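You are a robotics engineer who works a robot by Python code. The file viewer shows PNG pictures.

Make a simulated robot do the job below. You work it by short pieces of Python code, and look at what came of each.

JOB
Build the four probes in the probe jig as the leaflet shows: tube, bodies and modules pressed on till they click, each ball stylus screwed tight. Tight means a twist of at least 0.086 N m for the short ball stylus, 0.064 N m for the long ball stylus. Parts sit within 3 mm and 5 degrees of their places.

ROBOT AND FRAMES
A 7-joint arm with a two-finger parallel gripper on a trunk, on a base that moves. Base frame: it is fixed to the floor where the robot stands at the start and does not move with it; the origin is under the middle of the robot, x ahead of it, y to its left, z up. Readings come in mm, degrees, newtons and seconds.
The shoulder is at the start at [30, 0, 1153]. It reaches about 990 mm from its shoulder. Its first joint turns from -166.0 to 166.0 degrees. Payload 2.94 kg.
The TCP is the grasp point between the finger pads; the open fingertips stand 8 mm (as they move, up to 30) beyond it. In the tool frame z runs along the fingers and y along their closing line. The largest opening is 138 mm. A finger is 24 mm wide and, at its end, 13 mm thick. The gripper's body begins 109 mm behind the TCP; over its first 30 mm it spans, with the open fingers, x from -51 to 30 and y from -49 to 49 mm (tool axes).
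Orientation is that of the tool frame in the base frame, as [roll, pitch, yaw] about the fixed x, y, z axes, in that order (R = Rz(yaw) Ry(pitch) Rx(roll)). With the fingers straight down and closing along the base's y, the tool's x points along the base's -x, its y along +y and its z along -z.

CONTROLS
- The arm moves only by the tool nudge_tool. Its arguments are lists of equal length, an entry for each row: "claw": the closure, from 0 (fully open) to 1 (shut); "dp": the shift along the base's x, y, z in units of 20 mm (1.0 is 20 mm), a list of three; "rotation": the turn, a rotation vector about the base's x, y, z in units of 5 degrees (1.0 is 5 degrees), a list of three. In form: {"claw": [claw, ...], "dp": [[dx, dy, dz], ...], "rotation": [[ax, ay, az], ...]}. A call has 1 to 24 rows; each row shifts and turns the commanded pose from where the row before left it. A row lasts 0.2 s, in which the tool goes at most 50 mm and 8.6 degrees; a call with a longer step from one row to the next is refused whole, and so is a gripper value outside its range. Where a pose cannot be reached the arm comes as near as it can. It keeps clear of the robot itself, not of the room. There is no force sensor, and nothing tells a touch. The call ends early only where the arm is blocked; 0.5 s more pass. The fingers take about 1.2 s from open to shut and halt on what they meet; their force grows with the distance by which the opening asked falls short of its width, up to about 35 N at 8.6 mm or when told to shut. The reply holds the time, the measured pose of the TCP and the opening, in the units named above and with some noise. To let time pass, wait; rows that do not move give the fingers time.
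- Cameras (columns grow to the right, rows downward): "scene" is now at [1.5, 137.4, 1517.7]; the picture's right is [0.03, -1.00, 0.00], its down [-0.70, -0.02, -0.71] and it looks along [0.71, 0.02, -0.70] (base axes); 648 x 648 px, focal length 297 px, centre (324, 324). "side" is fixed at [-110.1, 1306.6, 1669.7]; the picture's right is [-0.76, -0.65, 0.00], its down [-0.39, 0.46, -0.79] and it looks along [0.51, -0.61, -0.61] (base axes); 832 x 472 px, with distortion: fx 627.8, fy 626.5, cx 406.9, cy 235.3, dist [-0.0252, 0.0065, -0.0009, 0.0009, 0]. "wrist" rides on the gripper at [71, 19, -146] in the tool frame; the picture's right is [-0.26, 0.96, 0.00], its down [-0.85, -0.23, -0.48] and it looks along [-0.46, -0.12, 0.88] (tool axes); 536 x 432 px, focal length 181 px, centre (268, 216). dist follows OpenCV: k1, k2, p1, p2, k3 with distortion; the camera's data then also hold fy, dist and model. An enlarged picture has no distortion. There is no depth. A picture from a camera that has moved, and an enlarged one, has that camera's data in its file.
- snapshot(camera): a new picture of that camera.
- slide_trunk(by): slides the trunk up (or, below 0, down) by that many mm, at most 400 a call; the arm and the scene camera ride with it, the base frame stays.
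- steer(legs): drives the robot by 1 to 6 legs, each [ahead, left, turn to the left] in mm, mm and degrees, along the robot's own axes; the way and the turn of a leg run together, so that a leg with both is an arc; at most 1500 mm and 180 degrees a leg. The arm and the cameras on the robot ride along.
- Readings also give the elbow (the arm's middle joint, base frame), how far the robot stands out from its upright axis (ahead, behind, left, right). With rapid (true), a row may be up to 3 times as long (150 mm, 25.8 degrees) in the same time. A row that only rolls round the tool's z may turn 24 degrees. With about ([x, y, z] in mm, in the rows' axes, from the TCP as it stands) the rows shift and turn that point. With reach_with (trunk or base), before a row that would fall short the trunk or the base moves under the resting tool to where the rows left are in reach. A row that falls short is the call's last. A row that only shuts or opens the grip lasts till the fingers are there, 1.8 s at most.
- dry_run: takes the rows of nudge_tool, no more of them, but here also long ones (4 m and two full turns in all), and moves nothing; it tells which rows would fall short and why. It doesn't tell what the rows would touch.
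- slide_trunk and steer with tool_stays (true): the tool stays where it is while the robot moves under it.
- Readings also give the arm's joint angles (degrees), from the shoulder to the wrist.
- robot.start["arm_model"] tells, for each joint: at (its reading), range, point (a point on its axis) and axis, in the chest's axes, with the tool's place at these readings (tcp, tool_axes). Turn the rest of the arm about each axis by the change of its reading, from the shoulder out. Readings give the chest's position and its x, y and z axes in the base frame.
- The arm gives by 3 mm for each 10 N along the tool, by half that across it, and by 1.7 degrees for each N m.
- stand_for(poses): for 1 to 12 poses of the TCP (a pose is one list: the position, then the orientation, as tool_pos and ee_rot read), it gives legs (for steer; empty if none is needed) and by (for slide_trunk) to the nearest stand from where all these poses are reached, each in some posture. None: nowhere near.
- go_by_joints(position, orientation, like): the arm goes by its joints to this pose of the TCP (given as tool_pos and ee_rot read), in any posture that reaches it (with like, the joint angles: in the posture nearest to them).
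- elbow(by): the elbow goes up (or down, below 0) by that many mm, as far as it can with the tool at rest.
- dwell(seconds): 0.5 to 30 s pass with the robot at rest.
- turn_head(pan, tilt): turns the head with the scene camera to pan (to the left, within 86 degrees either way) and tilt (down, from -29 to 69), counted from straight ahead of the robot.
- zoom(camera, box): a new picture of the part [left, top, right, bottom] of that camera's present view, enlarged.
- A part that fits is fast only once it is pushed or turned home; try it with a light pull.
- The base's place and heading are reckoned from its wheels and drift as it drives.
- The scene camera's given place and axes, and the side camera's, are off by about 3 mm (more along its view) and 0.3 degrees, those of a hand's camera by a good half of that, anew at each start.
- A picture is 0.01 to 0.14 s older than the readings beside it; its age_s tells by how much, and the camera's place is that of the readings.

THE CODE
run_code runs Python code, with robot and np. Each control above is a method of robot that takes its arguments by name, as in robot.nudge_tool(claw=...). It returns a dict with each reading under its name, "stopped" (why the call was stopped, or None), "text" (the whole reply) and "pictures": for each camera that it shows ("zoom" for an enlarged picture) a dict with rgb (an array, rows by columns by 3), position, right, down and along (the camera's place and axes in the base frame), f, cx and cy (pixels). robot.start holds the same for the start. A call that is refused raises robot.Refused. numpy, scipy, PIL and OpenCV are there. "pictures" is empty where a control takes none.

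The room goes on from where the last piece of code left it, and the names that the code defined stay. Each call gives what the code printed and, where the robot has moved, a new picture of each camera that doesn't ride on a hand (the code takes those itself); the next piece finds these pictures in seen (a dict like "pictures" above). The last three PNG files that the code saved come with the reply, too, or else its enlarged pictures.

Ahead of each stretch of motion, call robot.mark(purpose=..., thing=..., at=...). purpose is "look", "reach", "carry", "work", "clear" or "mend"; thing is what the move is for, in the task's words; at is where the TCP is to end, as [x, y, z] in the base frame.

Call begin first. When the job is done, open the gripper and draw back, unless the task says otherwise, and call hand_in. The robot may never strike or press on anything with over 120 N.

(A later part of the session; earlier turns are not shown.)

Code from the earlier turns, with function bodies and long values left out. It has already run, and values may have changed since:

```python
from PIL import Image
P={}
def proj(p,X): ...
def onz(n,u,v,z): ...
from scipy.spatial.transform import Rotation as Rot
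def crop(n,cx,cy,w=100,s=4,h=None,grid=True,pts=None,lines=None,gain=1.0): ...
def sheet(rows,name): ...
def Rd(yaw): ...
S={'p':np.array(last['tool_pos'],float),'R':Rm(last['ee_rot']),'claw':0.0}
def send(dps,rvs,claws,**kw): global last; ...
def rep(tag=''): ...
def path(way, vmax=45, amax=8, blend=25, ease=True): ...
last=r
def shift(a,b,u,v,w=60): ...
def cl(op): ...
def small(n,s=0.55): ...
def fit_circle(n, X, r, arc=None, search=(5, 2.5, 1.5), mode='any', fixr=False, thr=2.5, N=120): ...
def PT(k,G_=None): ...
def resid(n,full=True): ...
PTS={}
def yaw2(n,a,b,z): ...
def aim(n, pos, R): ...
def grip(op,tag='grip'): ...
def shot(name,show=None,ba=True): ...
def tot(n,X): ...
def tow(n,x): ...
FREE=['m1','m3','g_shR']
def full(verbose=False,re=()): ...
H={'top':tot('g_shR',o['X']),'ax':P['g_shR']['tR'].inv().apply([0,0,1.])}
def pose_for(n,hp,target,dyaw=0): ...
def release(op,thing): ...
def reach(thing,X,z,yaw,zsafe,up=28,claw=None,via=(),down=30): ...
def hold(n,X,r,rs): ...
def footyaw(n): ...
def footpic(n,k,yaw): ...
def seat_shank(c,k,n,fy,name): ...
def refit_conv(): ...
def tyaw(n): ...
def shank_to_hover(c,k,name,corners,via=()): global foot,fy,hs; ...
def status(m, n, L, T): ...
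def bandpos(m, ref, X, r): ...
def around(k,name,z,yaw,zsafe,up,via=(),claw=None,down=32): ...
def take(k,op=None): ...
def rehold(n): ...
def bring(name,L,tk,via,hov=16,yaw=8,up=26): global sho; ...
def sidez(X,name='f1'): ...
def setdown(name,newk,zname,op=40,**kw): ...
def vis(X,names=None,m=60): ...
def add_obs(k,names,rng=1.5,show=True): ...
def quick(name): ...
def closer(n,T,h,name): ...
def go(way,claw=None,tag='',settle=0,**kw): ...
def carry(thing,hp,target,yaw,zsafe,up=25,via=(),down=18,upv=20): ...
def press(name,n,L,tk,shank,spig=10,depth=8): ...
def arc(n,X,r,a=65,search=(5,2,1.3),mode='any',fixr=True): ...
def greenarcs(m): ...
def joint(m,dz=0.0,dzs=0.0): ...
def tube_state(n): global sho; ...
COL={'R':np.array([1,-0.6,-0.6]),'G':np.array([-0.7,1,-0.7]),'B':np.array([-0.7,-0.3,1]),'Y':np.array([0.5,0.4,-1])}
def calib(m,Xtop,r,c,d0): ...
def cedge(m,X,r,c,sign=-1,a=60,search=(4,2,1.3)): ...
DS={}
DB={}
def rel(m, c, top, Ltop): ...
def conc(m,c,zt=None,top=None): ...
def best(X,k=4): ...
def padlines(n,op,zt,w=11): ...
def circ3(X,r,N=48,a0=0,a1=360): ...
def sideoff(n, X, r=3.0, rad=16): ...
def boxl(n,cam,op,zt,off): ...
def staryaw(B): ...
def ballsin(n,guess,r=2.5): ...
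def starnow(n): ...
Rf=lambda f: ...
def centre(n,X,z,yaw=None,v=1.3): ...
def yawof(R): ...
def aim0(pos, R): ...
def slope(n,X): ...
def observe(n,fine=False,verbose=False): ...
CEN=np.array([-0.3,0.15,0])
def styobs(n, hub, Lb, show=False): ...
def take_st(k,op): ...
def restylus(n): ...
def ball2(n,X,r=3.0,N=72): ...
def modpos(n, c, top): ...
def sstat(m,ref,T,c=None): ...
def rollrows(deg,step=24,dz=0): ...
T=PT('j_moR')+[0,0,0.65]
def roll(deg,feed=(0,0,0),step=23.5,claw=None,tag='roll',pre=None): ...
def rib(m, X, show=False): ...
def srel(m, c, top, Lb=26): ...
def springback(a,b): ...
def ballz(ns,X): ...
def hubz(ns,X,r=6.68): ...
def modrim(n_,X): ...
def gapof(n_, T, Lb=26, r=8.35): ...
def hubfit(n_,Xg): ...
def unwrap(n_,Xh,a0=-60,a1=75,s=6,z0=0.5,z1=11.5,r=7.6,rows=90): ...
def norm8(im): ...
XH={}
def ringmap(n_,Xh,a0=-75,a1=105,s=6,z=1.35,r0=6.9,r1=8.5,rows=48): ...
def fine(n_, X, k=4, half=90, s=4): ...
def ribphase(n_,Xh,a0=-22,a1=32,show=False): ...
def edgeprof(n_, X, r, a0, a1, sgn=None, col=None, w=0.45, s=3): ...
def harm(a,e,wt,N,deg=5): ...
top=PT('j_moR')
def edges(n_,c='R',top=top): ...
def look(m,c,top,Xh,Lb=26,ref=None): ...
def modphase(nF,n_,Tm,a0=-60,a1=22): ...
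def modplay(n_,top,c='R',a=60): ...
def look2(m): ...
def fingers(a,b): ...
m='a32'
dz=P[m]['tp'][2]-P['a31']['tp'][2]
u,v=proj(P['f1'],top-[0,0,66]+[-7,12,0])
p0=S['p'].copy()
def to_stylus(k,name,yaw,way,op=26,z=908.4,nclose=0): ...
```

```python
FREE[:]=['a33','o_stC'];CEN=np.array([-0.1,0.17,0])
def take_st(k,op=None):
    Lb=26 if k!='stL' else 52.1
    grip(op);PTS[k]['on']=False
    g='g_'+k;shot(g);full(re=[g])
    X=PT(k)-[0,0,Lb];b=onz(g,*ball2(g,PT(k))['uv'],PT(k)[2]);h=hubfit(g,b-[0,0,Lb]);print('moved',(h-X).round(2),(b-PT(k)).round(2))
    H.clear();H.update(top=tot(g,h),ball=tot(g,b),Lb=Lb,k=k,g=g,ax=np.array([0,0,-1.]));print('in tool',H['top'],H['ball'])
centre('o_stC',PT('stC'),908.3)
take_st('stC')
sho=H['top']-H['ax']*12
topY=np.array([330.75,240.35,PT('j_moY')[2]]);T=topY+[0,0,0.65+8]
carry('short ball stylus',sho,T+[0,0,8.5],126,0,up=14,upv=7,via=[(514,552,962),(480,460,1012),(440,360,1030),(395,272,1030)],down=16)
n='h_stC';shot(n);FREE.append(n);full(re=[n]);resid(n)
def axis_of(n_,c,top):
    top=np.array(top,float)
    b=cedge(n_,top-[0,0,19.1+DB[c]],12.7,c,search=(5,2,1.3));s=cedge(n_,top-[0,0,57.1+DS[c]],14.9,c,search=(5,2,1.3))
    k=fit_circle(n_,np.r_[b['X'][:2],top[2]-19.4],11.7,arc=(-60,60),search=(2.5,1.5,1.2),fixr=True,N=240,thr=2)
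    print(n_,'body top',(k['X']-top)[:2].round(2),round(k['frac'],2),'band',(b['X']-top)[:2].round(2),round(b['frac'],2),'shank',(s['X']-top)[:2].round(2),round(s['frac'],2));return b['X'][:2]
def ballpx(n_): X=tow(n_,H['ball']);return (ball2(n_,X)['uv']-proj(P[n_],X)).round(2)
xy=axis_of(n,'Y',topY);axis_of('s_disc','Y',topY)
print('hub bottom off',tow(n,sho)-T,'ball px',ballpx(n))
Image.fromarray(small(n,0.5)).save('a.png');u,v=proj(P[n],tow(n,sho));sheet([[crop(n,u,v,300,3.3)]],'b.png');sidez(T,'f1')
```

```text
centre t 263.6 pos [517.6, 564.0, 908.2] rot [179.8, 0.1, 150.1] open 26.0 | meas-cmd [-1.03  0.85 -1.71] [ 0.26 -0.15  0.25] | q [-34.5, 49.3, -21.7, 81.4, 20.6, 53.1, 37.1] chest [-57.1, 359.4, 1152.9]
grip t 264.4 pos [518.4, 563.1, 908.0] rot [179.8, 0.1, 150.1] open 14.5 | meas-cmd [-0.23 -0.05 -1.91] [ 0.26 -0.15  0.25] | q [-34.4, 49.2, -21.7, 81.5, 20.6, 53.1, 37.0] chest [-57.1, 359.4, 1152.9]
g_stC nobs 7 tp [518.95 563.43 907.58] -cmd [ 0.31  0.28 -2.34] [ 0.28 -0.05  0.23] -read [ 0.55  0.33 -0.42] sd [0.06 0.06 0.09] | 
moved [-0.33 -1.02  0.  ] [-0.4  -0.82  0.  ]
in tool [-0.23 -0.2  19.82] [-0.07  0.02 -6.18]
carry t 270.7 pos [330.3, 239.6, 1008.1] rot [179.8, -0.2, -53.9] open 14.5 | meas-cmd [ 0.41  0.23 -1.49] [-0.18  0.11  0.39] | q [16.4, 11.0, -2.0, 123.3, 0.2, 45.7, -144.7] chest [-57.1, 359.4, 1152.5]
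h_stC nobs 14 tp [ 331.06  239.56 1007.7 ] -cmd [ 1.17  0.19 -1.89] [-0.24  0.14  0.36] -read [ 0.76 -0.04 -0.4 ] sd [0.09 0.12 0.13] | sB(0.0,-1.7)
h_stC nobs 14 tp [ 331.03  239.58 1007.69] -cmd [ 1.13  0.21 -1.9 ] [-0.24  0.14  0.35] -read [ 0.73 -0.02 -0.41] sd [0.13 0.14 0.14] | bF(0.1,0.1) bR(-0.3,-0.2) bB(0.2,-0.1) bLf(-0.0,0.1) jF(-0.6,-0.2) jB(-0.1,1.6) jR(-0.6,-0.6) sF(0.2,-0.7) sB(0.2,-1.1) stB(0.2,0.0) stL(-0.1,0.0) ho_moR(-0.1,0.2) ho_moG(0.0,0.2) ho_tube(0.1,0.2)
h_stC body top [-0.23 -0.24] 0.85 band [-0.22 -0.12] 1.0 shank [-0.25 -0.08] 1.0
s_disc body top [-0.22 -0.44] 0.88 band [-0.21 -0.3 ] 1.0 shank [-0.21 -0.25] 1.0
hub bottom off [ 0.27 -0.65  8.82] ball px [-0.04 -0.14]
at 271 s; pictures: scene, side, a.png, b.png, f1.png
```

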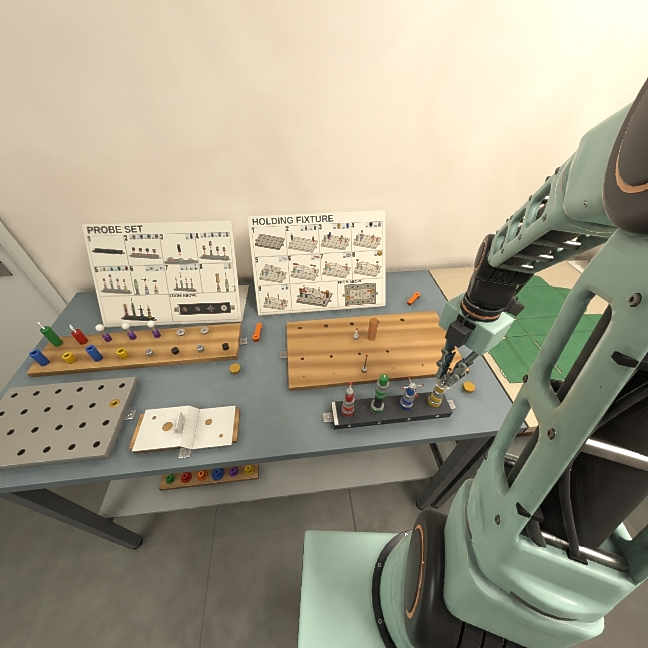

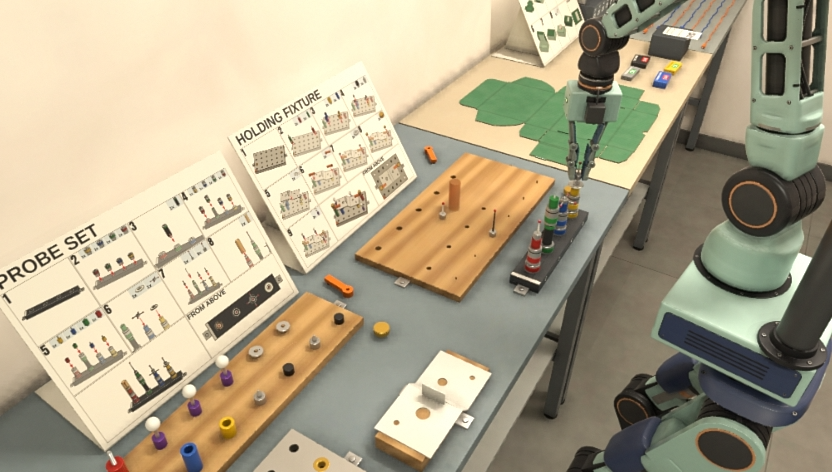

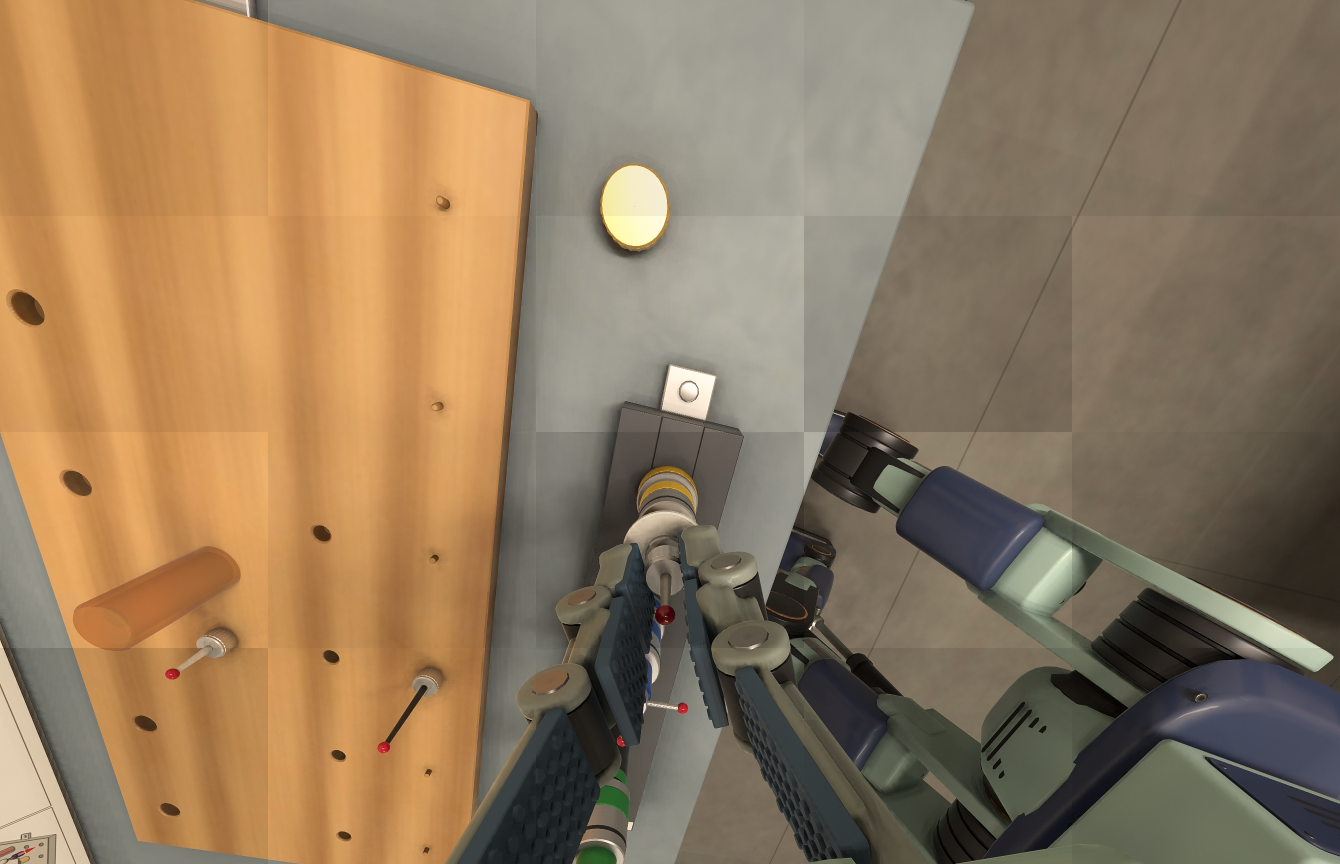

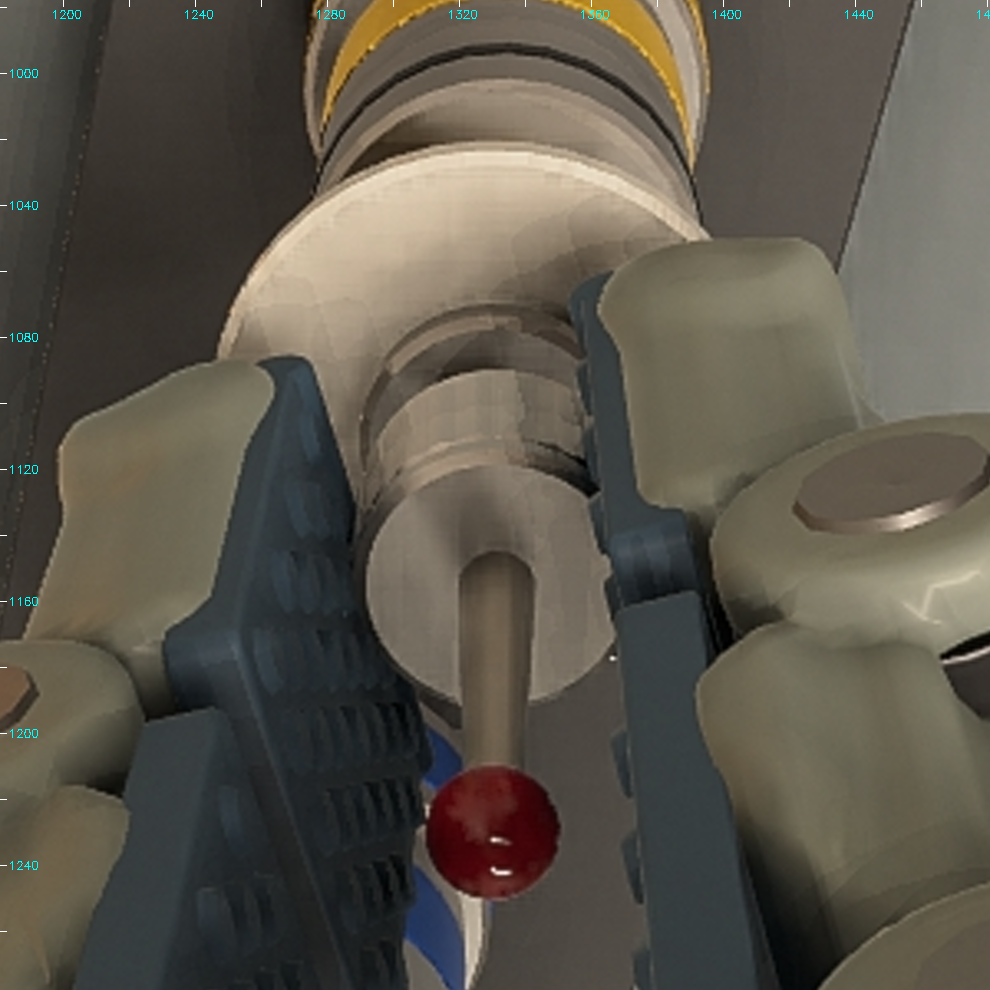

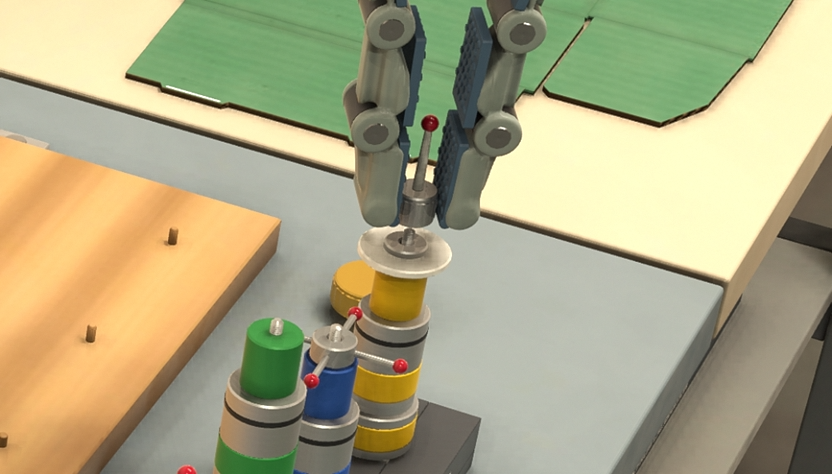

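```python
H['top']=np.array([-0.12,0.08,H['top'][2]]);sho=H['top']-H['ax']*12
topY[:2]=[330.55,240.2];T=topY+[0,0,8.65]
def onstud(n,T,name,dx=-0.3,h=1.8):
    a=aim(n,*pose_for(n,sho,T+[dx*0.6,0,6.2]));b=aim(n,*pose_for(n,sho,T+[dx,0,4.2]));c=aim(n,*pose_for(n,sho,T+[dx,0,h]))
    robot.mark(purpose='carry',thing=name,at=(T-P[n]['tR'].apply(sho)+[0,0,2.6]).round(1).tolist())
    go([(*a,2.0),(*b,1.4),(*c,1.4)],tag='on stud')
    m='p_'+H['k'];shot(m);sstat(m,n,T);return m
m=onstud(n,T,'short ball stylus');axis_of(m,'Y',topY);sidez(T,'f1')
u,v=proj(P[m],tow(m,sho));sheet([[crop(m,u,v,300,3.3)]],'b.png')
```

```text
on stud t 272.0 pos [330.4, 240.0, 1000.7] rot [-180.0, 0.1, -53.9] open 14.5 | meas-cmd [ 1.15  0.06 -1.87] [-0.16  0.2   0.39] | q [16.6, 11.6, -1.9, 123.7, 0.8, 44.7, -145.3] chest [-57.2, 359.4, 1152.5]
p_stC nobs 13 tp [ 330.47  240.5  1001.27] -cmd [ 1.21  0.56 -1.3 ] [-0.13  0.18  0.38] -read [0.07 0.5  0.57] sd [0.09 0.11 0.12] | sB(0.0,-1.7)
p_stC off [-0.24  0.41  2.4 ] push 2.0 N side [0.08 0.35] rot err [-0.13  0.18  0.38] yaw 126.09 ball px [-0.02  0.95] axis [-0.04  0.11]
p_stC body top [0.01 0.08] 0.82 band [-0.01  0.08] 1.0 shank [-0.05  0.03] 1.0
at 272 s; pictures: scene, side, f1.png, b.png
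```

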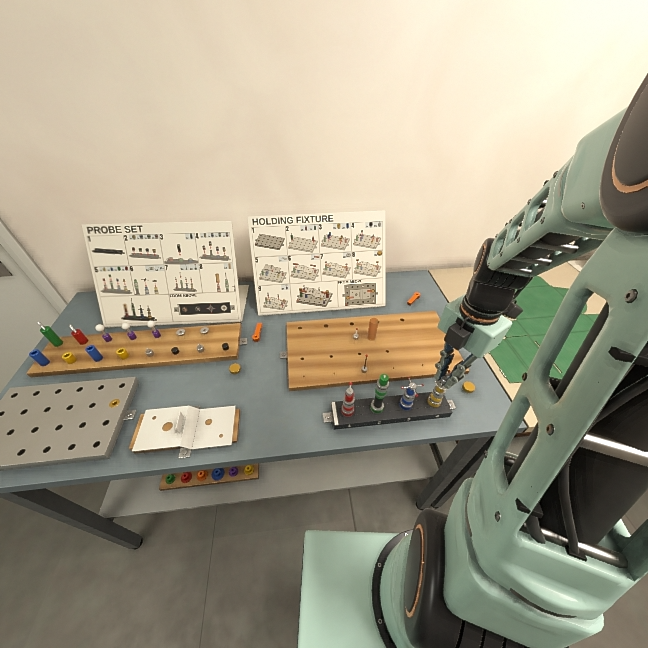

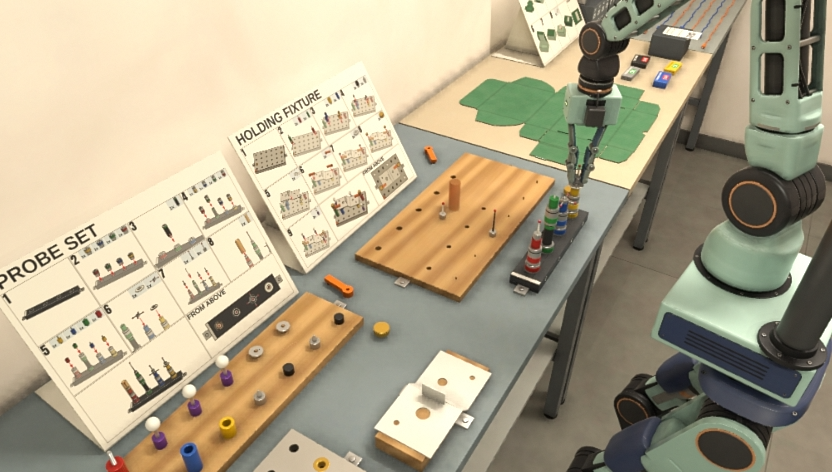

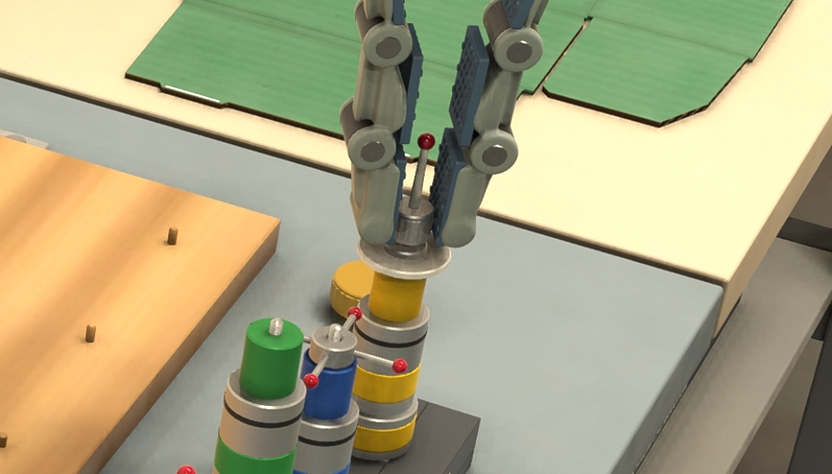

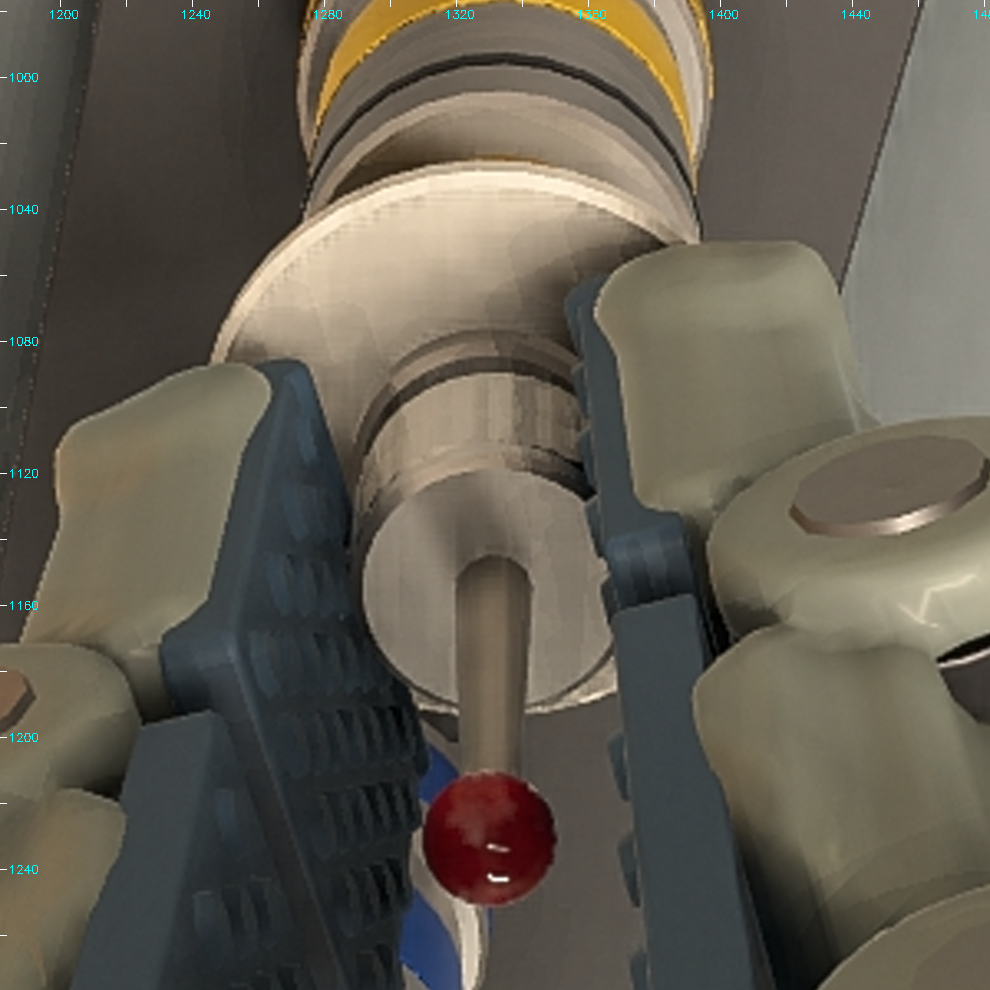

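```python
def facets(m,c,top):
    out=[]
    b=cedge(m,top-[0,0,19.1+DB[c]],12.7,c,search=(5,2,1.3));s=cedge(m,top-[0,0,57.1+DS[c]],14.9,c,search=(5,2,1.3));col=np.array(COL[c],float)
    for nm,X,r_ in [('body',b['X'],12.7),('shank',s['X'],14.9)]:
        ph,am=harm(*edgeprof(m,X,r_,-55,55,col=col,w=0.3),32);out.append('%s %.2f (%.0f)'%(nm,ph,am*1000))
    return ' | '.join(out)+' | lean %s'%((b['X']-s['X'])[:2].round(2))
def see(m,gap):
    shot(m);Lb=H['Lb'];Xh=J['T']+[0,0,12+gap];b=onz(m,*ball2(m,Xh+[0,0,Lb])['uv'],Xh[2]+Lb);XH[m]=hubfit(m,b-[0,0,Lb]);ph=ribphase(m,XH[m]);p=P[m]
    print('  ',m,'hub in tool',tot(m,XH[m]).round(2),'hub-stud',(XH[m]-J['T'])[:2].round(2),'ball-hub',(b-XH[m])[:2].round(2),'tp',p['tp'].round(2),'defl',(p['tp']-p['cp']).round(2),'yaw %.1f err %.2f'%(yawof(p['tR']),(yawof(p['tR'])-yawof(p['cR'])+180)%360-180),'ribs %.1f room %.1f'%(ph,(yawof(p['tR'])-ph)%15),'j7',last['joint angles'][6])
    try: print('      ',facets(m,J['c'],J['top']))
    except Exception as ex: print(ex)
    return m
def stroke(deg,feed):
    k=J['n']=J['n']+1;a=J['at'];roll(deg,feed=feed,tag='screw');J['gap']-=0.7*deg/360;J['turned']+=deg
    m=see('%s%d'%(J['c'],k),max(J['gap'],0));print('   sank %.2f, gap by pitch %.2f, turned %d'%(P[a]['tp'][2]-P[m]['tp'][2],J['gap'],J['turned']));J['at']=m
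def regrip(deg,hyst=(0.4,0),ztool=20.6):
    k=J['n'];grip(22,'open');m=see('%s%do'%(J['c'],k),max(J['gap'],0));p=P[m]
    want=np.r_[(XH[m][:2]+J['T'][:2])/2+np.array(hyst),J['T'][2]+12+max(J['gap'],0)+ztool];f=want-p['tp'];f[2]+=0.25*np.sign(f[2])*(abs(f[2])>0.3)
    roll(-deg,feed=f,tag='back');grip(None);J['at']=see('%s%dg'%(J['c'],k),max(J['gap'],0))
    u,v=proj(P[J['at']],XH[J['at']]);sheet([[crop(q,u,v-20,200,3,gain=1.1) for q in ['%s%d'%(J['c'],k),m,J['at']]]],'b.png')
J=dict(c='Y',top=topY,T=T,gap=2.4,n=0,turned=0,at='p_stC')
robot.mark(purpose='work',thing='screw the short ball stylus onto the yellow probe',at=(P['p_stC']['tp']-[0,0,2.4]).round(1).tolist())
stroke(318,(0.1,-0.2,-1.1))
u,v=proj(P['Y1'],XH['Y1']);sheet([[crop(q,u,v-20,200,3,gain=1.1) for q in ['p_stC','Y1']]],'b.png')
```

```text
screw t 275.3 pos [330.2, 240.5, 1001.2] rot [-179.9, -0.2, -12.4] open 14.5 | meas-cmd [ 0.85  0.76 -0.27] [-0.18 -0.08 -0.11] | q [-31.8, 19.3, -57.1, 124.1, 22.4, 47.1, 152.9] chest [-57.3, 359.4, 1153.0]
Y1 nobs 13 tp [ 330.19  240.18 1000.66] -cmd [ 0.84  0.44 -0.81] [-0.33 -0.09  0.17] -read [-0.01 -0.32 -0.54] sd [0.08 0.09 0.08] | 
   Y1 hub in tool [-0.19  0.08 19.83] hub-stud [-0.48 -0.09] ball-hub [0.16 0.02] tp [ 330.19  240.18 1000.66] defl [ 0.84  0.44 -0.81] yaw 167.9 err 0.17 ribs 6.5 room 11.4 j7 152.9
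       body 6.88 (7) | shank 1.95 (14) | lean [ 0.03 -0.  ]
   sank 0.61, gap by pitch 1.78, turned 318
at 275 s; pictures: scene, side, b.png
```

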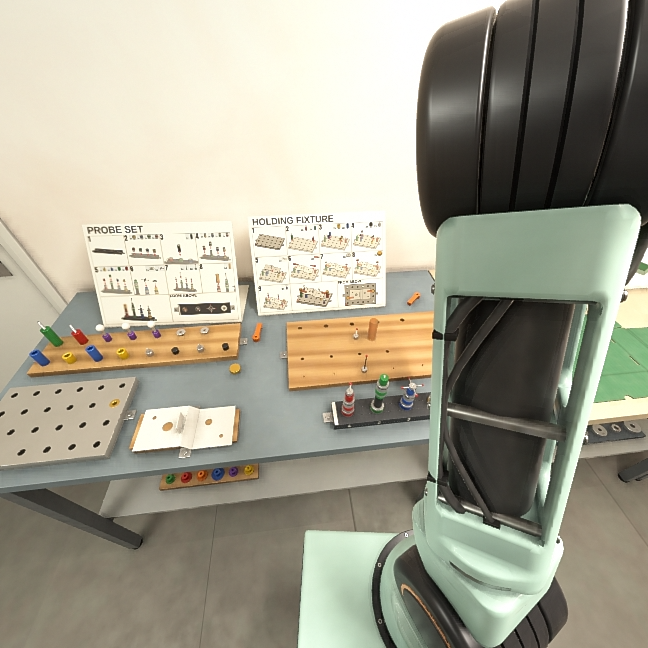

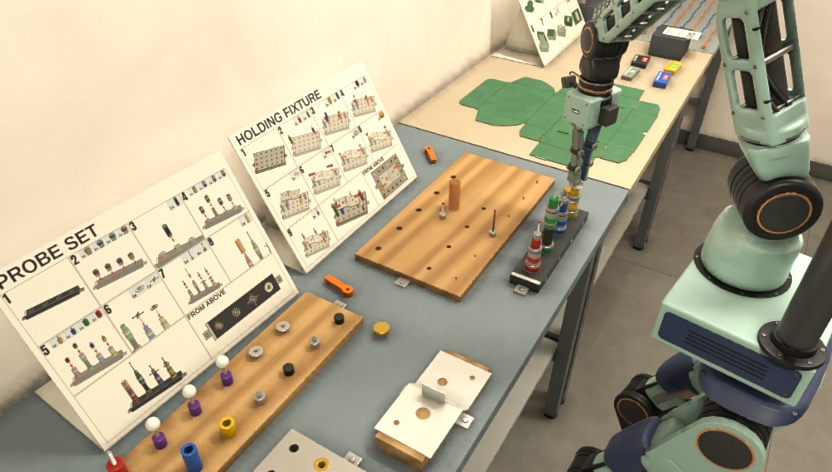

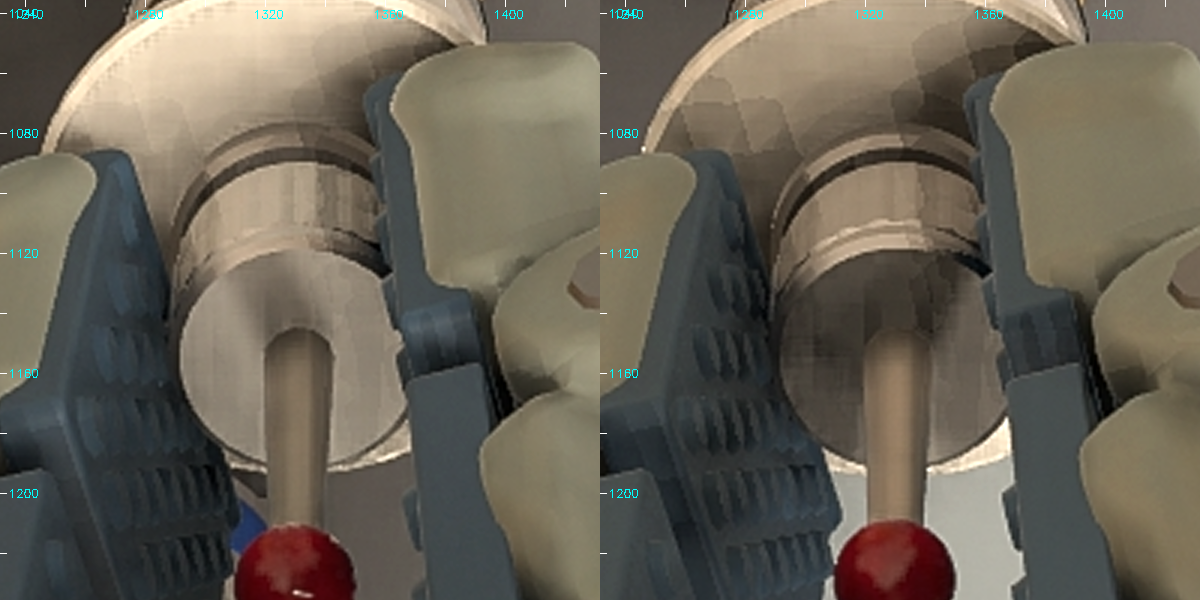

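```python
regrip(328);stroke(328,(-0.3,0,-1.0))
regrip(328);stroke(328,(-0.3,0,-1.0))
u,v=proj(P['Y1'],XH['Y1']);sheet([[crop(q,u,v-20,150,4,gain=1.1) for q in ['Y1','Y2','Y3']]],'b.png')
```

```text
open t 275.8 pos [330.4, 240.3, 999.4] rot [-179.9, -0.3, -12.0] open 22.2 | meas-cmd [ 1.05  0.56 -2.07] [-0.21 -0.18  0.29] | q [-31.7, 19.4, -56.8, 124.2, 22.5, 46.9, 152.6] chest [-57.1, 359.4, 1152.9]
Y1o nobs 13 tp [329.95 240.63 999.19] -cmd [ 0.6   0.89 -2.28] [-0.32 -0.11  0.26] -read [-0.45  0.33 -0.21] sd [0.08 0.09 0.08] | 
   Y1o hub in tool [ 0.29  0.51 18.36] hub-stud [-0.34 -0.15] ball-hub [ 0.15 -0.06] tp [329.95 240.63 999.19] defl [ 0.6   0.89 -2.28] yaw 168.0 err 0.26 ribs 7.3 room 10.7 j7 152.6
       body 0.95 (4) | shank 1.80 (19) | lean [ 0.05 -0.02]
back t 279.3 pos [330.3, 241.0, 1002.8] rot [179.9, 0.0, -43.7] open 22.2 | meas-cmd [ 0.12  1.77 -1.16] [-0.31  0.21  0.59] | q [19.1, 11.6, 0.9, 123.7, -0.3, 44.7, -154.4] chest [-57.1, 359.4, 1153.0]
grip t 280.0 pos [330.6, 241.1, 1002.7] rot [179.9, 0.0, -43.7] open 14.3 | meas-cmd [ 0.42  1.87 -1.26] [-0.31  0.21  0.59] | q [19.1, 11.6, 0.9, 123.6, -0.3, 44.7, -154.3] chest [-57.1, 359.4, 1153.0]
Y1g nobs 14 tp [ 331.32  240.35 1002.06] -cmd [ 1.14  1.12 -1.9 ] [-0.31  0.14  0.47] -read [ 0.72 -0.75 -0.64] sd [0.08 0.11 0.11] | 
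   Y1g hub in tool [-0.61  0.03 21.23] hub-stud [0.3  0.53] ball-hub [0.31 0.11] tp [ 331.32  240.35 1002.06] defl [ 1.14  1.12 -1.9 ] yaw 136.2 err 0.47 ribs 7.2 room 9.0 j7 -154.3
       body 8.17 (3) | shank 0.83 (16) | lean [0.14 0.07]
screw t 283.4 pos [329.6, 240.8, 1000.2] rot [-180.0, -0.4, -12.3] open 14.3 | meas-cmd [-0.28  1.57 -2.76] [-0.32 -0.25 -0.01] | q [-31.5, 18.9, -56.5, 124.0, 21.8, 47.0, 153.4] chest [-57.3, 359.5, 1152.9]
Y2 nobs 13 tp [ 330.88  240.46 1001.36] -cmd [ 1.    1.23 -1.59] [-0.39 -0.28  0.14] -read [ 1.28 -0.34  1.16] sd [0.08 0.09 0.08] | 
   Y2 hub in tool [-0.58  0.07 21.17] hub-stud [-0.1   0.26] ball-hub [0.15 0.04] tp [ 330.88  240.46 1001.36] defl [ 1.    1.23 -1.59] yaw 167.8 err 0.14 ribs 5.9 room 12.0 j7 153.4
       body 7.40 (6) | shank 0.60 (8) | lean [0.08 0.12]
   sank 0.69, gap by pitch 1.14, turned 646
open t 284.0 pos [330.1, 240.4, 1000.4] rot [179.9, -0.4, -12.0] open 22.2 | meas-cmd [ 0.22  1.17 -2.56] [-0.42 -0.23  0.29] | q [-31.4, 19.0, -56.3, 124.1, 21.9, 46.8, 153.2] chest [-57.1, 359.4, 1152.8]
Y2o nobs 13 tp [ 331.    240.68 1000.31] -cmd [ 1.12  1.44 -2.65] [-0.41 -0.26  0.3 ] -read [ 0.9   0.28 -0.09] sd [0.08 0.09 0.08] | 
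   Y2o hub in tool [-0.62  1.05 20.11] hub-stud [-0.23 -0.48] ball-hub [ 0.09 -0.13] tp [ 331.    240.68 1000.31] defl [ 1.12  1.44 -2.65] yaw 168.0 err 0.30 ribs 6.4 room 11.6 j7 153.2
       body 9.73 (6) | shank 0.80 (21) | lean [ 0.04 -0.03]
back t 287.6 pos [331.1, 238.4, 1002.4] rot [-179.9, 0.0, -44.1] open 22.2 | meas-cmd [ 1.39 -0.12 -1.29] [-0.17  0.07  0.19] | q [19.5, 11.7, 1.1, 123.5, -0.2, 44.7, -154.4] chest [-57.1, 359.4, 1152.9]
grip t 288.3 pos [331.1, 238.4, 1002.2] rot [-179.8, 0.0, -44.0] open 14.4 | meas-cmd [ 1.39 -0.12 -1.49] [-0.1  -0.    0.29] | q [19.5, 11.7, 1.1, 123.6, -0.1, 44.6, -154.5] chest [-57.1, 359.4, 1152.9]
Y2g nobs 12 tp [ 331.7   239.02 1001.83] -cmd [ 1.99  0.5  -1.86] [-0.18  0.08  0.33] -read [ 0.6   0.62 -0.37] sd [0.1  0.12 0.12] | 
   Y2g hub in tool [-1.5   0.05 21.64] hub-stud [ 0.06 -0.15] ball-hub [ 0.17 -0.05] tp [ 331.7   239.02 1001.83] defl [ 1.99  0.5  -1.86] yaw 136.0 err 0.33 ribs 5.1 room 10.9 j7 -154.5
       body 6.89 (4) | shank 0.41 (16) | lean [0.06 0.  ]
screw t 291.7 pos [330.6, 239.0, 1001.5] rot [-179.7, -0.3, -12.1] open 14.4 | meas-cmd [ 1.19  0.48 -1.19] [-0.01 -0.22  0.19] | q [-30.3, 18.6, -55.4, 123.8, 21.4, 47.2, 153.4] chest [-57.0, 359.4, 1152.4]
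Y3 nobs 13 tp [ 330.93  239.52 1001.23] -cmd [ 1.52  1.01 -1.46] [-0.13 -0.17  0.31] -read [ 0.33  0.52 -0.27] sd [0.08 0.09 0.08] | 
   Y3 hub in tool [-1.6   0.04 21.66] hub-stud [-1.07 -0.34] ball-hub [-0.26  0.04] tp [ 330.93  239.52 1001.23] defl [ 1.52  1.01 -1.46] yaw 168.0 err 0.31 ribs 4.8 room 13.2 j7 153.4
       body 0.30 (5) | shank 1.02 (16) | lean [-0.   -0.06]
   sank 0.61, gap by pitch 0.51, turned 974
at 292 s; pictures: scene, side, b.png
```

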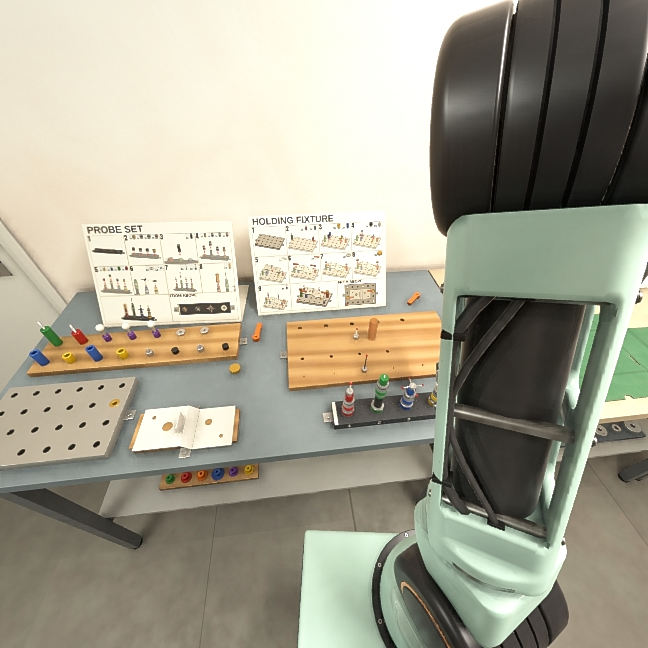

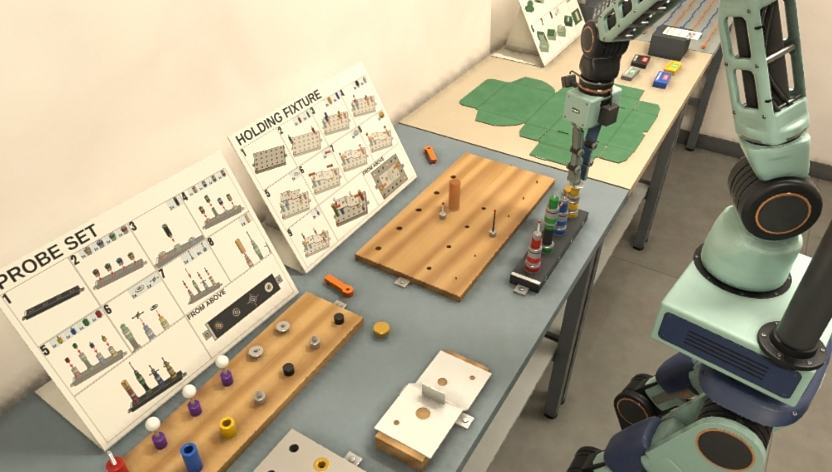

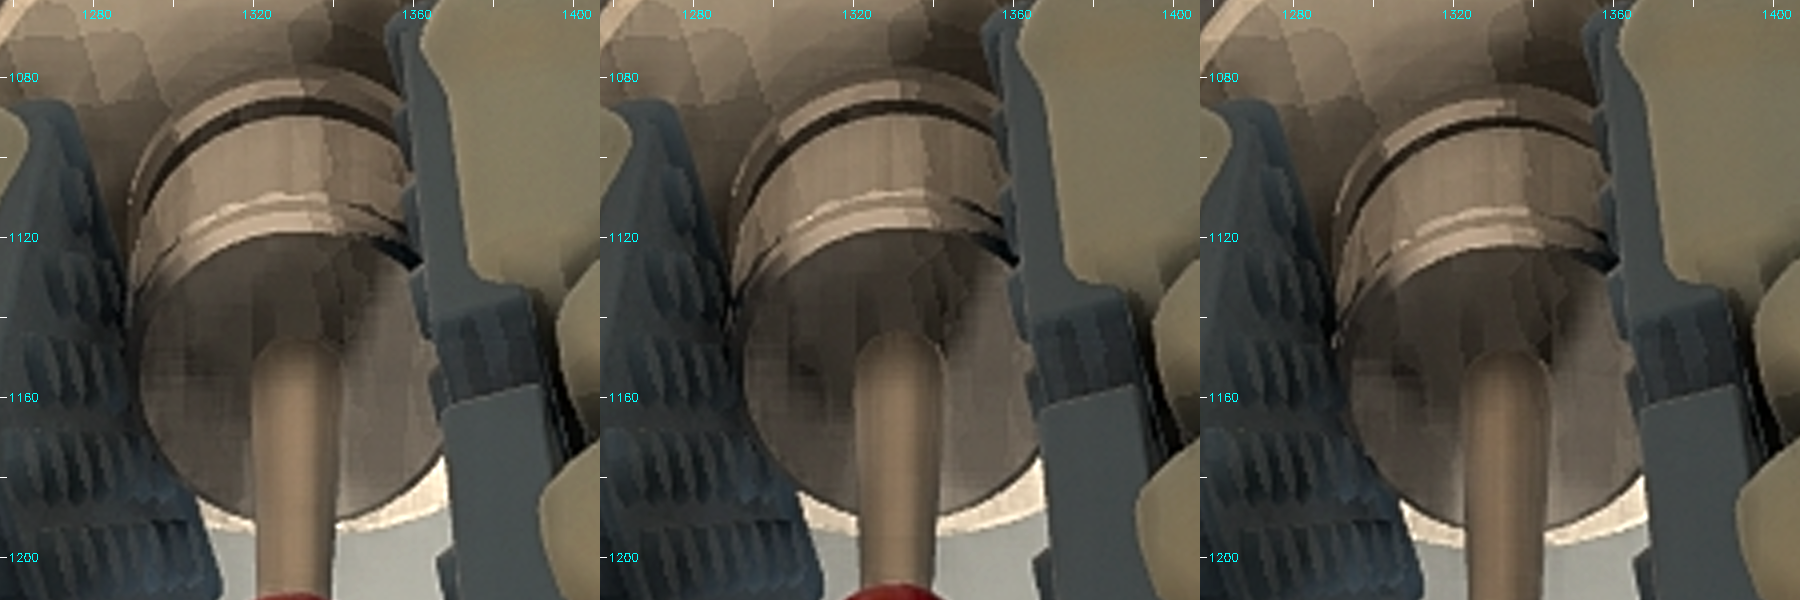

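```python
def roll(deg,feed=(0,0,0),step=23.5,tag='roll',hub=None,press=None):
    # hub: point of the tool that stays on the axis; press: (vector, from fraction, to fraction) laid over the stroke
    n=int(np.ceil(abs(deg)/step+1));w=np.ones(n);w[0]=w[-1]=0.5;w=w/w.sum();cw=np.r_[0,np.cumsum(w)]
    zt=S['R'].apply([0,0,1.]);feed=np.array([0,0,-feed]) if np.isscalar(feed) else np.array(feed,float)
    pos=cw[:,None]*feed
    if hub is not None:
        h=S['R'].apply([hub[0],hub[1],0]);pos=pos+np.array([h-Rot.from_rotvec(zt*deg*c,degrees=True).apply(h) for c in cw])
    if press is not None: pos=pos+np.clip((cw-press[1])/(press[2]-press[1]),0,1)[:,None]*np.array(press[0])
    rvs=[zt*deg*x for x in w];dps=list(np.diff(pos,axis=0));c=[S['claw']]*n
    try: send(dps,rvs,c)
    except robot.Refused as e:
        print('refused:',str(e)[:150]);send(dps,rvs,c,rapid=True)
    rep(tag)
def stroke(deg,feed,press=None,step=23.5):
    k=J['n']=J['n']+1;a=J['at'];h=tot(a,XH[a]) if a in XH else H['top'];h=h-np.array([0,0.15,0])
    roll(deg,feed=feed,tag='screw',hub=h if np.hypot(*h[:2])>0.4 else None,press=press,step=step);J['gap']-=0.7*deg/360;J['turned']+=deg
    m=see('%s%d'%(J['c'],k),max(J['gap'],0));print('   sank %.2f, gap by pitch %.2f, turned %d'%(P[a]['tp'][2]-P[m]['tp'][2],J['gap'],J['turned']));J['at']=m
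def regrip(deg,ztool=20.6):
    k=J['n'];g=max(J['gap'],0);grip(22,'open');m=see('%s%do'%(J['c'],k),g)
    want=np.r_[J['T'][:2],J['T'][2]+12+g+ztool];f=want-np.mean(J['defl'][-3:],0)-S['p']
    roll(-deg,feed=f,tag='back');b=see('%s%db'%(J['c'],k),g);J['defl'].append(P[b]['tp']-P[b]['cp']);h=tot(b,XH[b])
    if np.hypot(h[0],h[1]-0.15)>0.8 or abs(h[2]-ztool)>1.2:
        d=P[b]['tR'].apply(h-[0,0.15,ztool]);go([(S['p']+d*0.85,None,2)],tag='centre')
    grip(None);J['at']=see('%s%dg'%(J['c'],k),g)
    u,v=proj(P[J['at']],XH[J['at']]);sheet([[crop(q,u,v-20,200,3,gain=1.1) for q in ['%s%d'%(J['c'],k),m,J['at']]]],'b.png')
def facets(m,c,top):
    out=[]
    b=cedge(m,top-[0,0,19.1+DB[c]],12.7,c,search=(5,2,1.3));s=cedge(m,top-[0,0,57.1+DS[c]],14.9,c,search=(5,2,1.3));col={'R':[-1,1,0],'Y':[-1,0,1],'B':[1,0,-1],'G':[1,-1,0]}[c]
    for nm,X,r_ in [('body',b['X'],12.7),('shank',s['X'],14.9)]:
        ph,am=harm(*edgeprof(m,X,r_,-55,55,col=col,w=0.3),32);out.append('%s %.2f (%.0f)'%(nm,ph,am*1000))
    X=fit_circle(m,np.r_[b['X'][:2],top[2]-19.4],11.7,arc=(-60,60),search=(2.5,1.5,1.2),fixr=True,N=240,thr=2)['X']
    ph,am=harm(*edgeprof(m,X,11.7,-55,55,w=0.3),32);out.append('body top %.2f (%.0f)'%(ph,am*1000))
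    return ' | '.join(out)+' | lean %s'%((b['X']-s['X'])[:2].round(2))
for q in ['h_stC','p_stC','Y1','Y1o','Y1g','Y2','Y2o','Y2g','Y3']: print(q,facets(q,'Y',topY))
J['defl']=[P[q]['tp']-P[q]['cp'] for q in ['p_stC','Y1g','Y2g']];J['defl'][0][2]=-1.9
regrip(332)
```

```text
h_stC body 11.25 (7) | shank 1.92 (16) | body top 8.62 (9) | lean [ 0.03 -0.04]
p_stC body 7.87 (8) | shank 1.76 (11) | body top 8.37 (23) | lean [0.04 0.06]
Y1 body 6.89 (7) | shank 1.85 (14) | body top 8.01 (21) | lean [ 0.03 -0.  ]
Y1o body 0.94 (5) | shank 1.71 (16) | body top 7.81 (15) | lean [ 0.05 -0.02]
Y1g body 8.13 (3) | shank 0.66 (15) | body top 7.29 (18) | lean [0.14 0.07]
Y2 body 7.77 (5) | shank 0.41 (8) | body top 6.52 (31) | lean [0.08 0.12]
Y2o body 10.14 (6) | shank 0.81 (20) | body top 7.14 (28) | lean [ 0.04 -0.03]
Y2g body 6.64 (3) | shank 0.28 (14) | body top 6.90 (21) | lean [0.06 0.  ]
Y3 body 0.19 (4) | shank 0.83 (13) | body top 6.43 (11) | lean [-0.   -0.06]
open t 292.2 pos [331.6, 240.3, 1001.5] rot [-179.7, -0.3, -12.1] open 22.2 | meas-cmd [ 2.19  1.78 -1.19] [-0.01 -0.22  0.19] | q [-30.1, 18.8, -55.2, 123.6, 21.6, 47.3, 153.3] chest [-57.1, 359.4, 1152.4]
Y3o nobs 13 tp [ 331.9   239.36 1001.29] -cmd [ 2.49  0.85 -1.4 ] [-0.08 -0.17  0.18] -read [ 0.3  -0.94 -0.21] sd [0.09 0.09 0.08] | 
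   Y3o hub in tool [-2.24 -0.21 21.73] hub-stud [-0.68 -0.1 ] ball-hub [-0.14  0.03] tp [ 331.9   239.36 1001.29] defl [ 2.49  0.85 -1.4 ] yaw 167.9 err 0.18 ribs 4.4 room 13.5 j7 153.3
       body 7.21 (9) | shank 10.68 (12) | body top 6.91 (23) | lean [ 0.04 -0.02]
back t 295.8 pos [330.5, 240.7, 1001.3] rot [179.8, 0.0, -40.0] open 22.2 | meas-cmd [ 1.4   1.23 -0.74] [-0.39  0.27  0.29] | q [20.3, 11.8, 2.4, 123.5, -0.9, 44.7, -157.5] chest [-57.1, 359.4, 1152.4]
Y3b nobs 12 tp [ 331.5   240.35 1000.81] -cmd [ 2.39  0.88 -1.23] [-0.41  0.29  0.24] -read [ 1.   -0.35 -0.49] sd [0.1  0.11 0.12] | 
   Y3b hub in tool [-1.13  0.95 21.26] hub-stud [-0.58  0.09] ball-hub [-0.16 -0.01] tp [ 331.5   240.35 1000.81] defl [ 2.39  0.88 -1.23] yaw 139.9 err 0.24 ribs 6.4 room 13.5 j7 -157.5
       body 4.35 (3) | shank 0.41 (15) | body top 7.02 (22) | lean [ 0.04 -0.02]
centre t 296.2 pos [330.3, 240.1, 1000.9] rot [179.9, -0.1, -40.1] open 22.2 | meas-cmd [ 2.37  0.53 -0.59] [-0.38  0.13  0.19] | q [20.4, 11.8, 2.3, 123.8, -0.8, 44.5, -157.4] chest [-57.1, 359.4, 1152.4]
grip t 297.0 pos [329.6, 240.5, 999.4] rot [179.9, 0.1, -40.4] open 14.5 | meas-cmd [ 1.67  0.93 -2.09] [-0.25  0.28 -0.11] | q [20.3, 11.8, 2.4, 123.8, -0.8, 44.5, -157.4] chest [-57.1, 359.4, 1152.4]
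Y3g nobs 12 tp [330.52 240.72 999.51] -cmd [ 2.59  1.15 -1.98] [-0.31  0.29  0.04] -read [0.92 0.22 0.11] sd [0.11 0.12 0.13] | sF(-0.1,1.3) sB(0.0,-1.3)
   Y3g hub in tool [ 0.12  0.   19.95] hub-stud [0.01 0.41] ball-hub [0.08 0.2 ] tp [330.52 240.72 999.51] defl [ 2.59  1.15 -1.98] yaw 139.7 err 0.04 ribs 6.9 room 12.8 j7 -157.4
       body 9.07 (1) | shank 1.35 (18) | body top 7.94 (23) | lean [0.12 0.02]
at 297 s; pictures: scene, side, b.png
```

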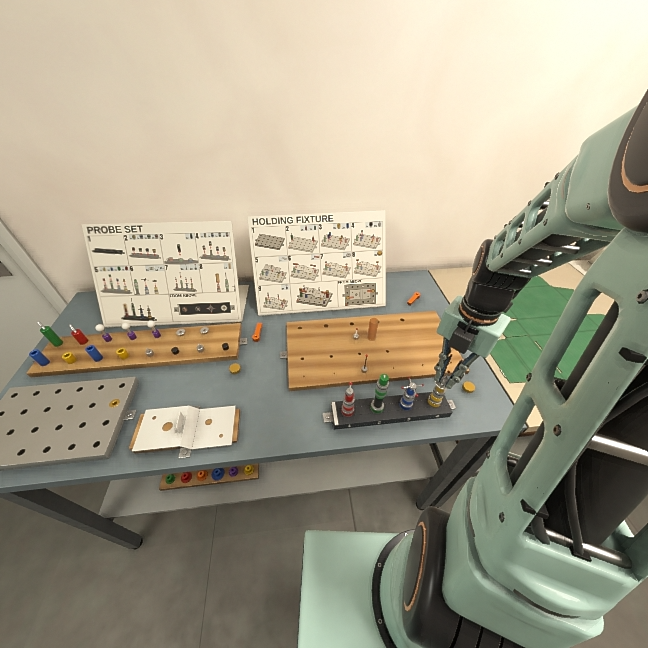

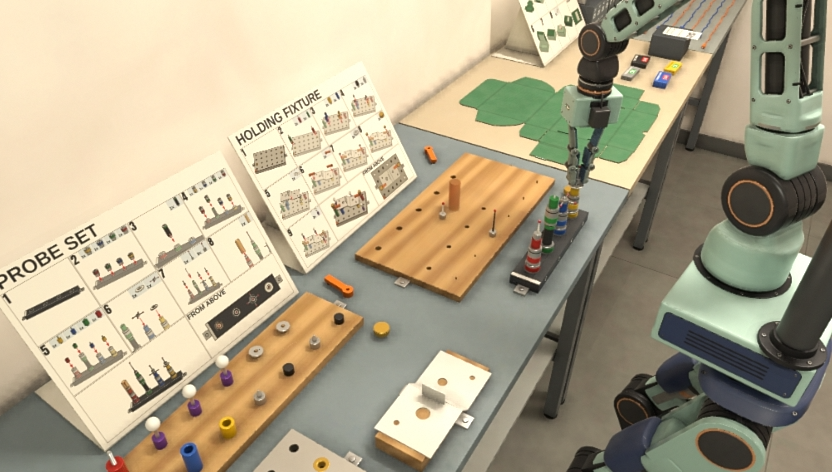

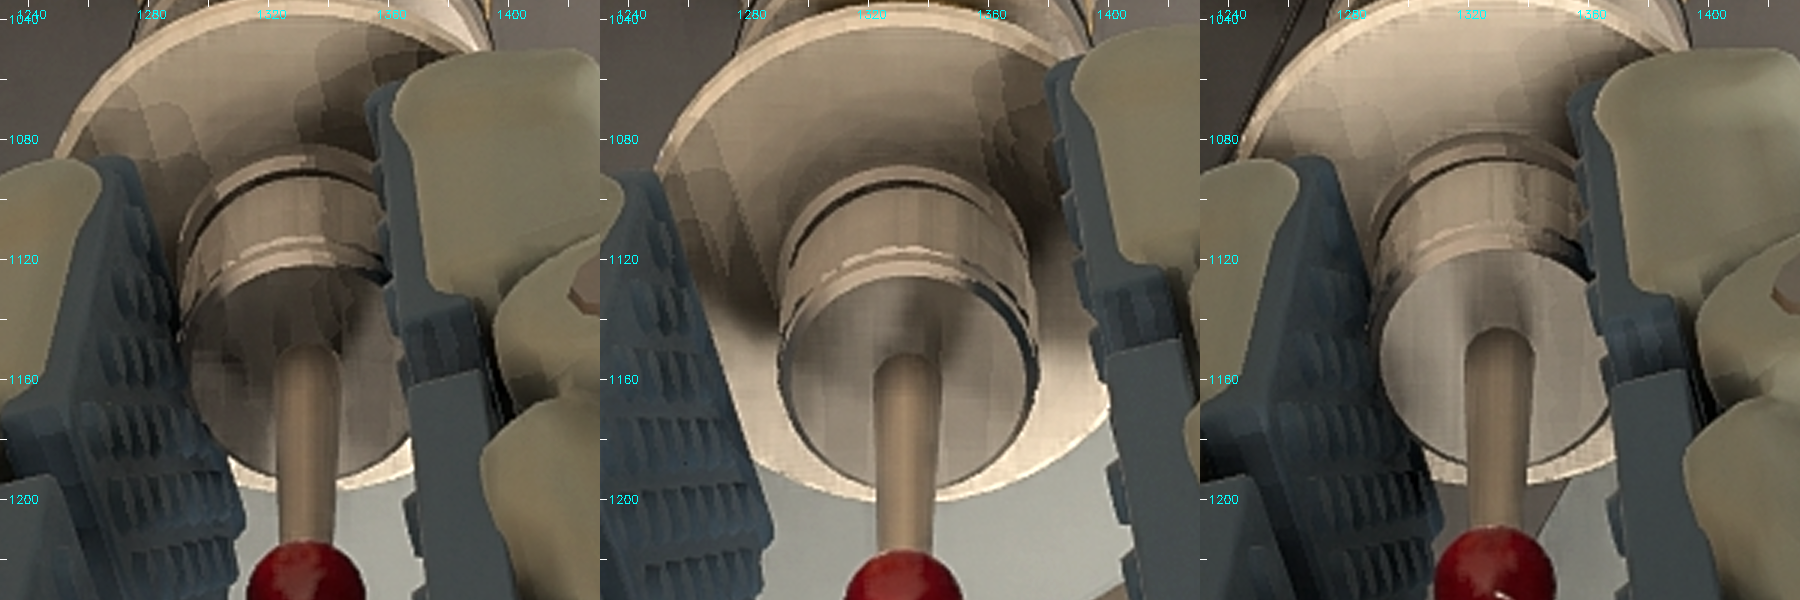

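```python
stroke(334,(-0.1,-0.2,-0.9),press=((-0.45,0.15,-8.2),0.35,0.72))
u,v=proj(P['Y4'],XH['Y4']);sheet([[crop(q,u,v-40,200,3,gain=1.1) for q in ['Y3','Y3g','Y4']]],'b.png');sidez(T,'f1')
```

```text
screw t 300.6 pos [328.6, 240.6, 998.8] rot [-179.8, -0.5, -14.5] open 14.5 | meas-cmd [1.22 1.08 6.41] [-0.17 -0.39 -0.21] | q [-31.4, 19.9, -56.9, 124.1, 23.4, 46.9, 154.0] chest [-57.6, 360.0, 1153.4]
Y4 nobs 12 tp [330.23 240.3  998.32] -cmd [2.85 0.78 5.93] [-0.19 -0.27 -0.  ] -read [ 1.63 -0.3  -0.48] sd [0.09 0.09 0.08] | 
   Y4 hub in tool [ 0.36  0.09 19.27] hub-stud [ 0.14 -0.06] ball-hub [0.32 0.14] tp [330.23 240.3  998.32] defl [2.85 0.78 5.93] yaw 165.7 err 0.00 ribs 8.1 room 7.7 j7 154.0
       body 9.71 (2) | shank 0.97 (19) | body top 7.55 (17) | lean [0.06 0.01]
   sank 1.19, gap by pitch -0.14, turned 1308
at 301 s; pictures: scene, side, b.png, f1.png
```

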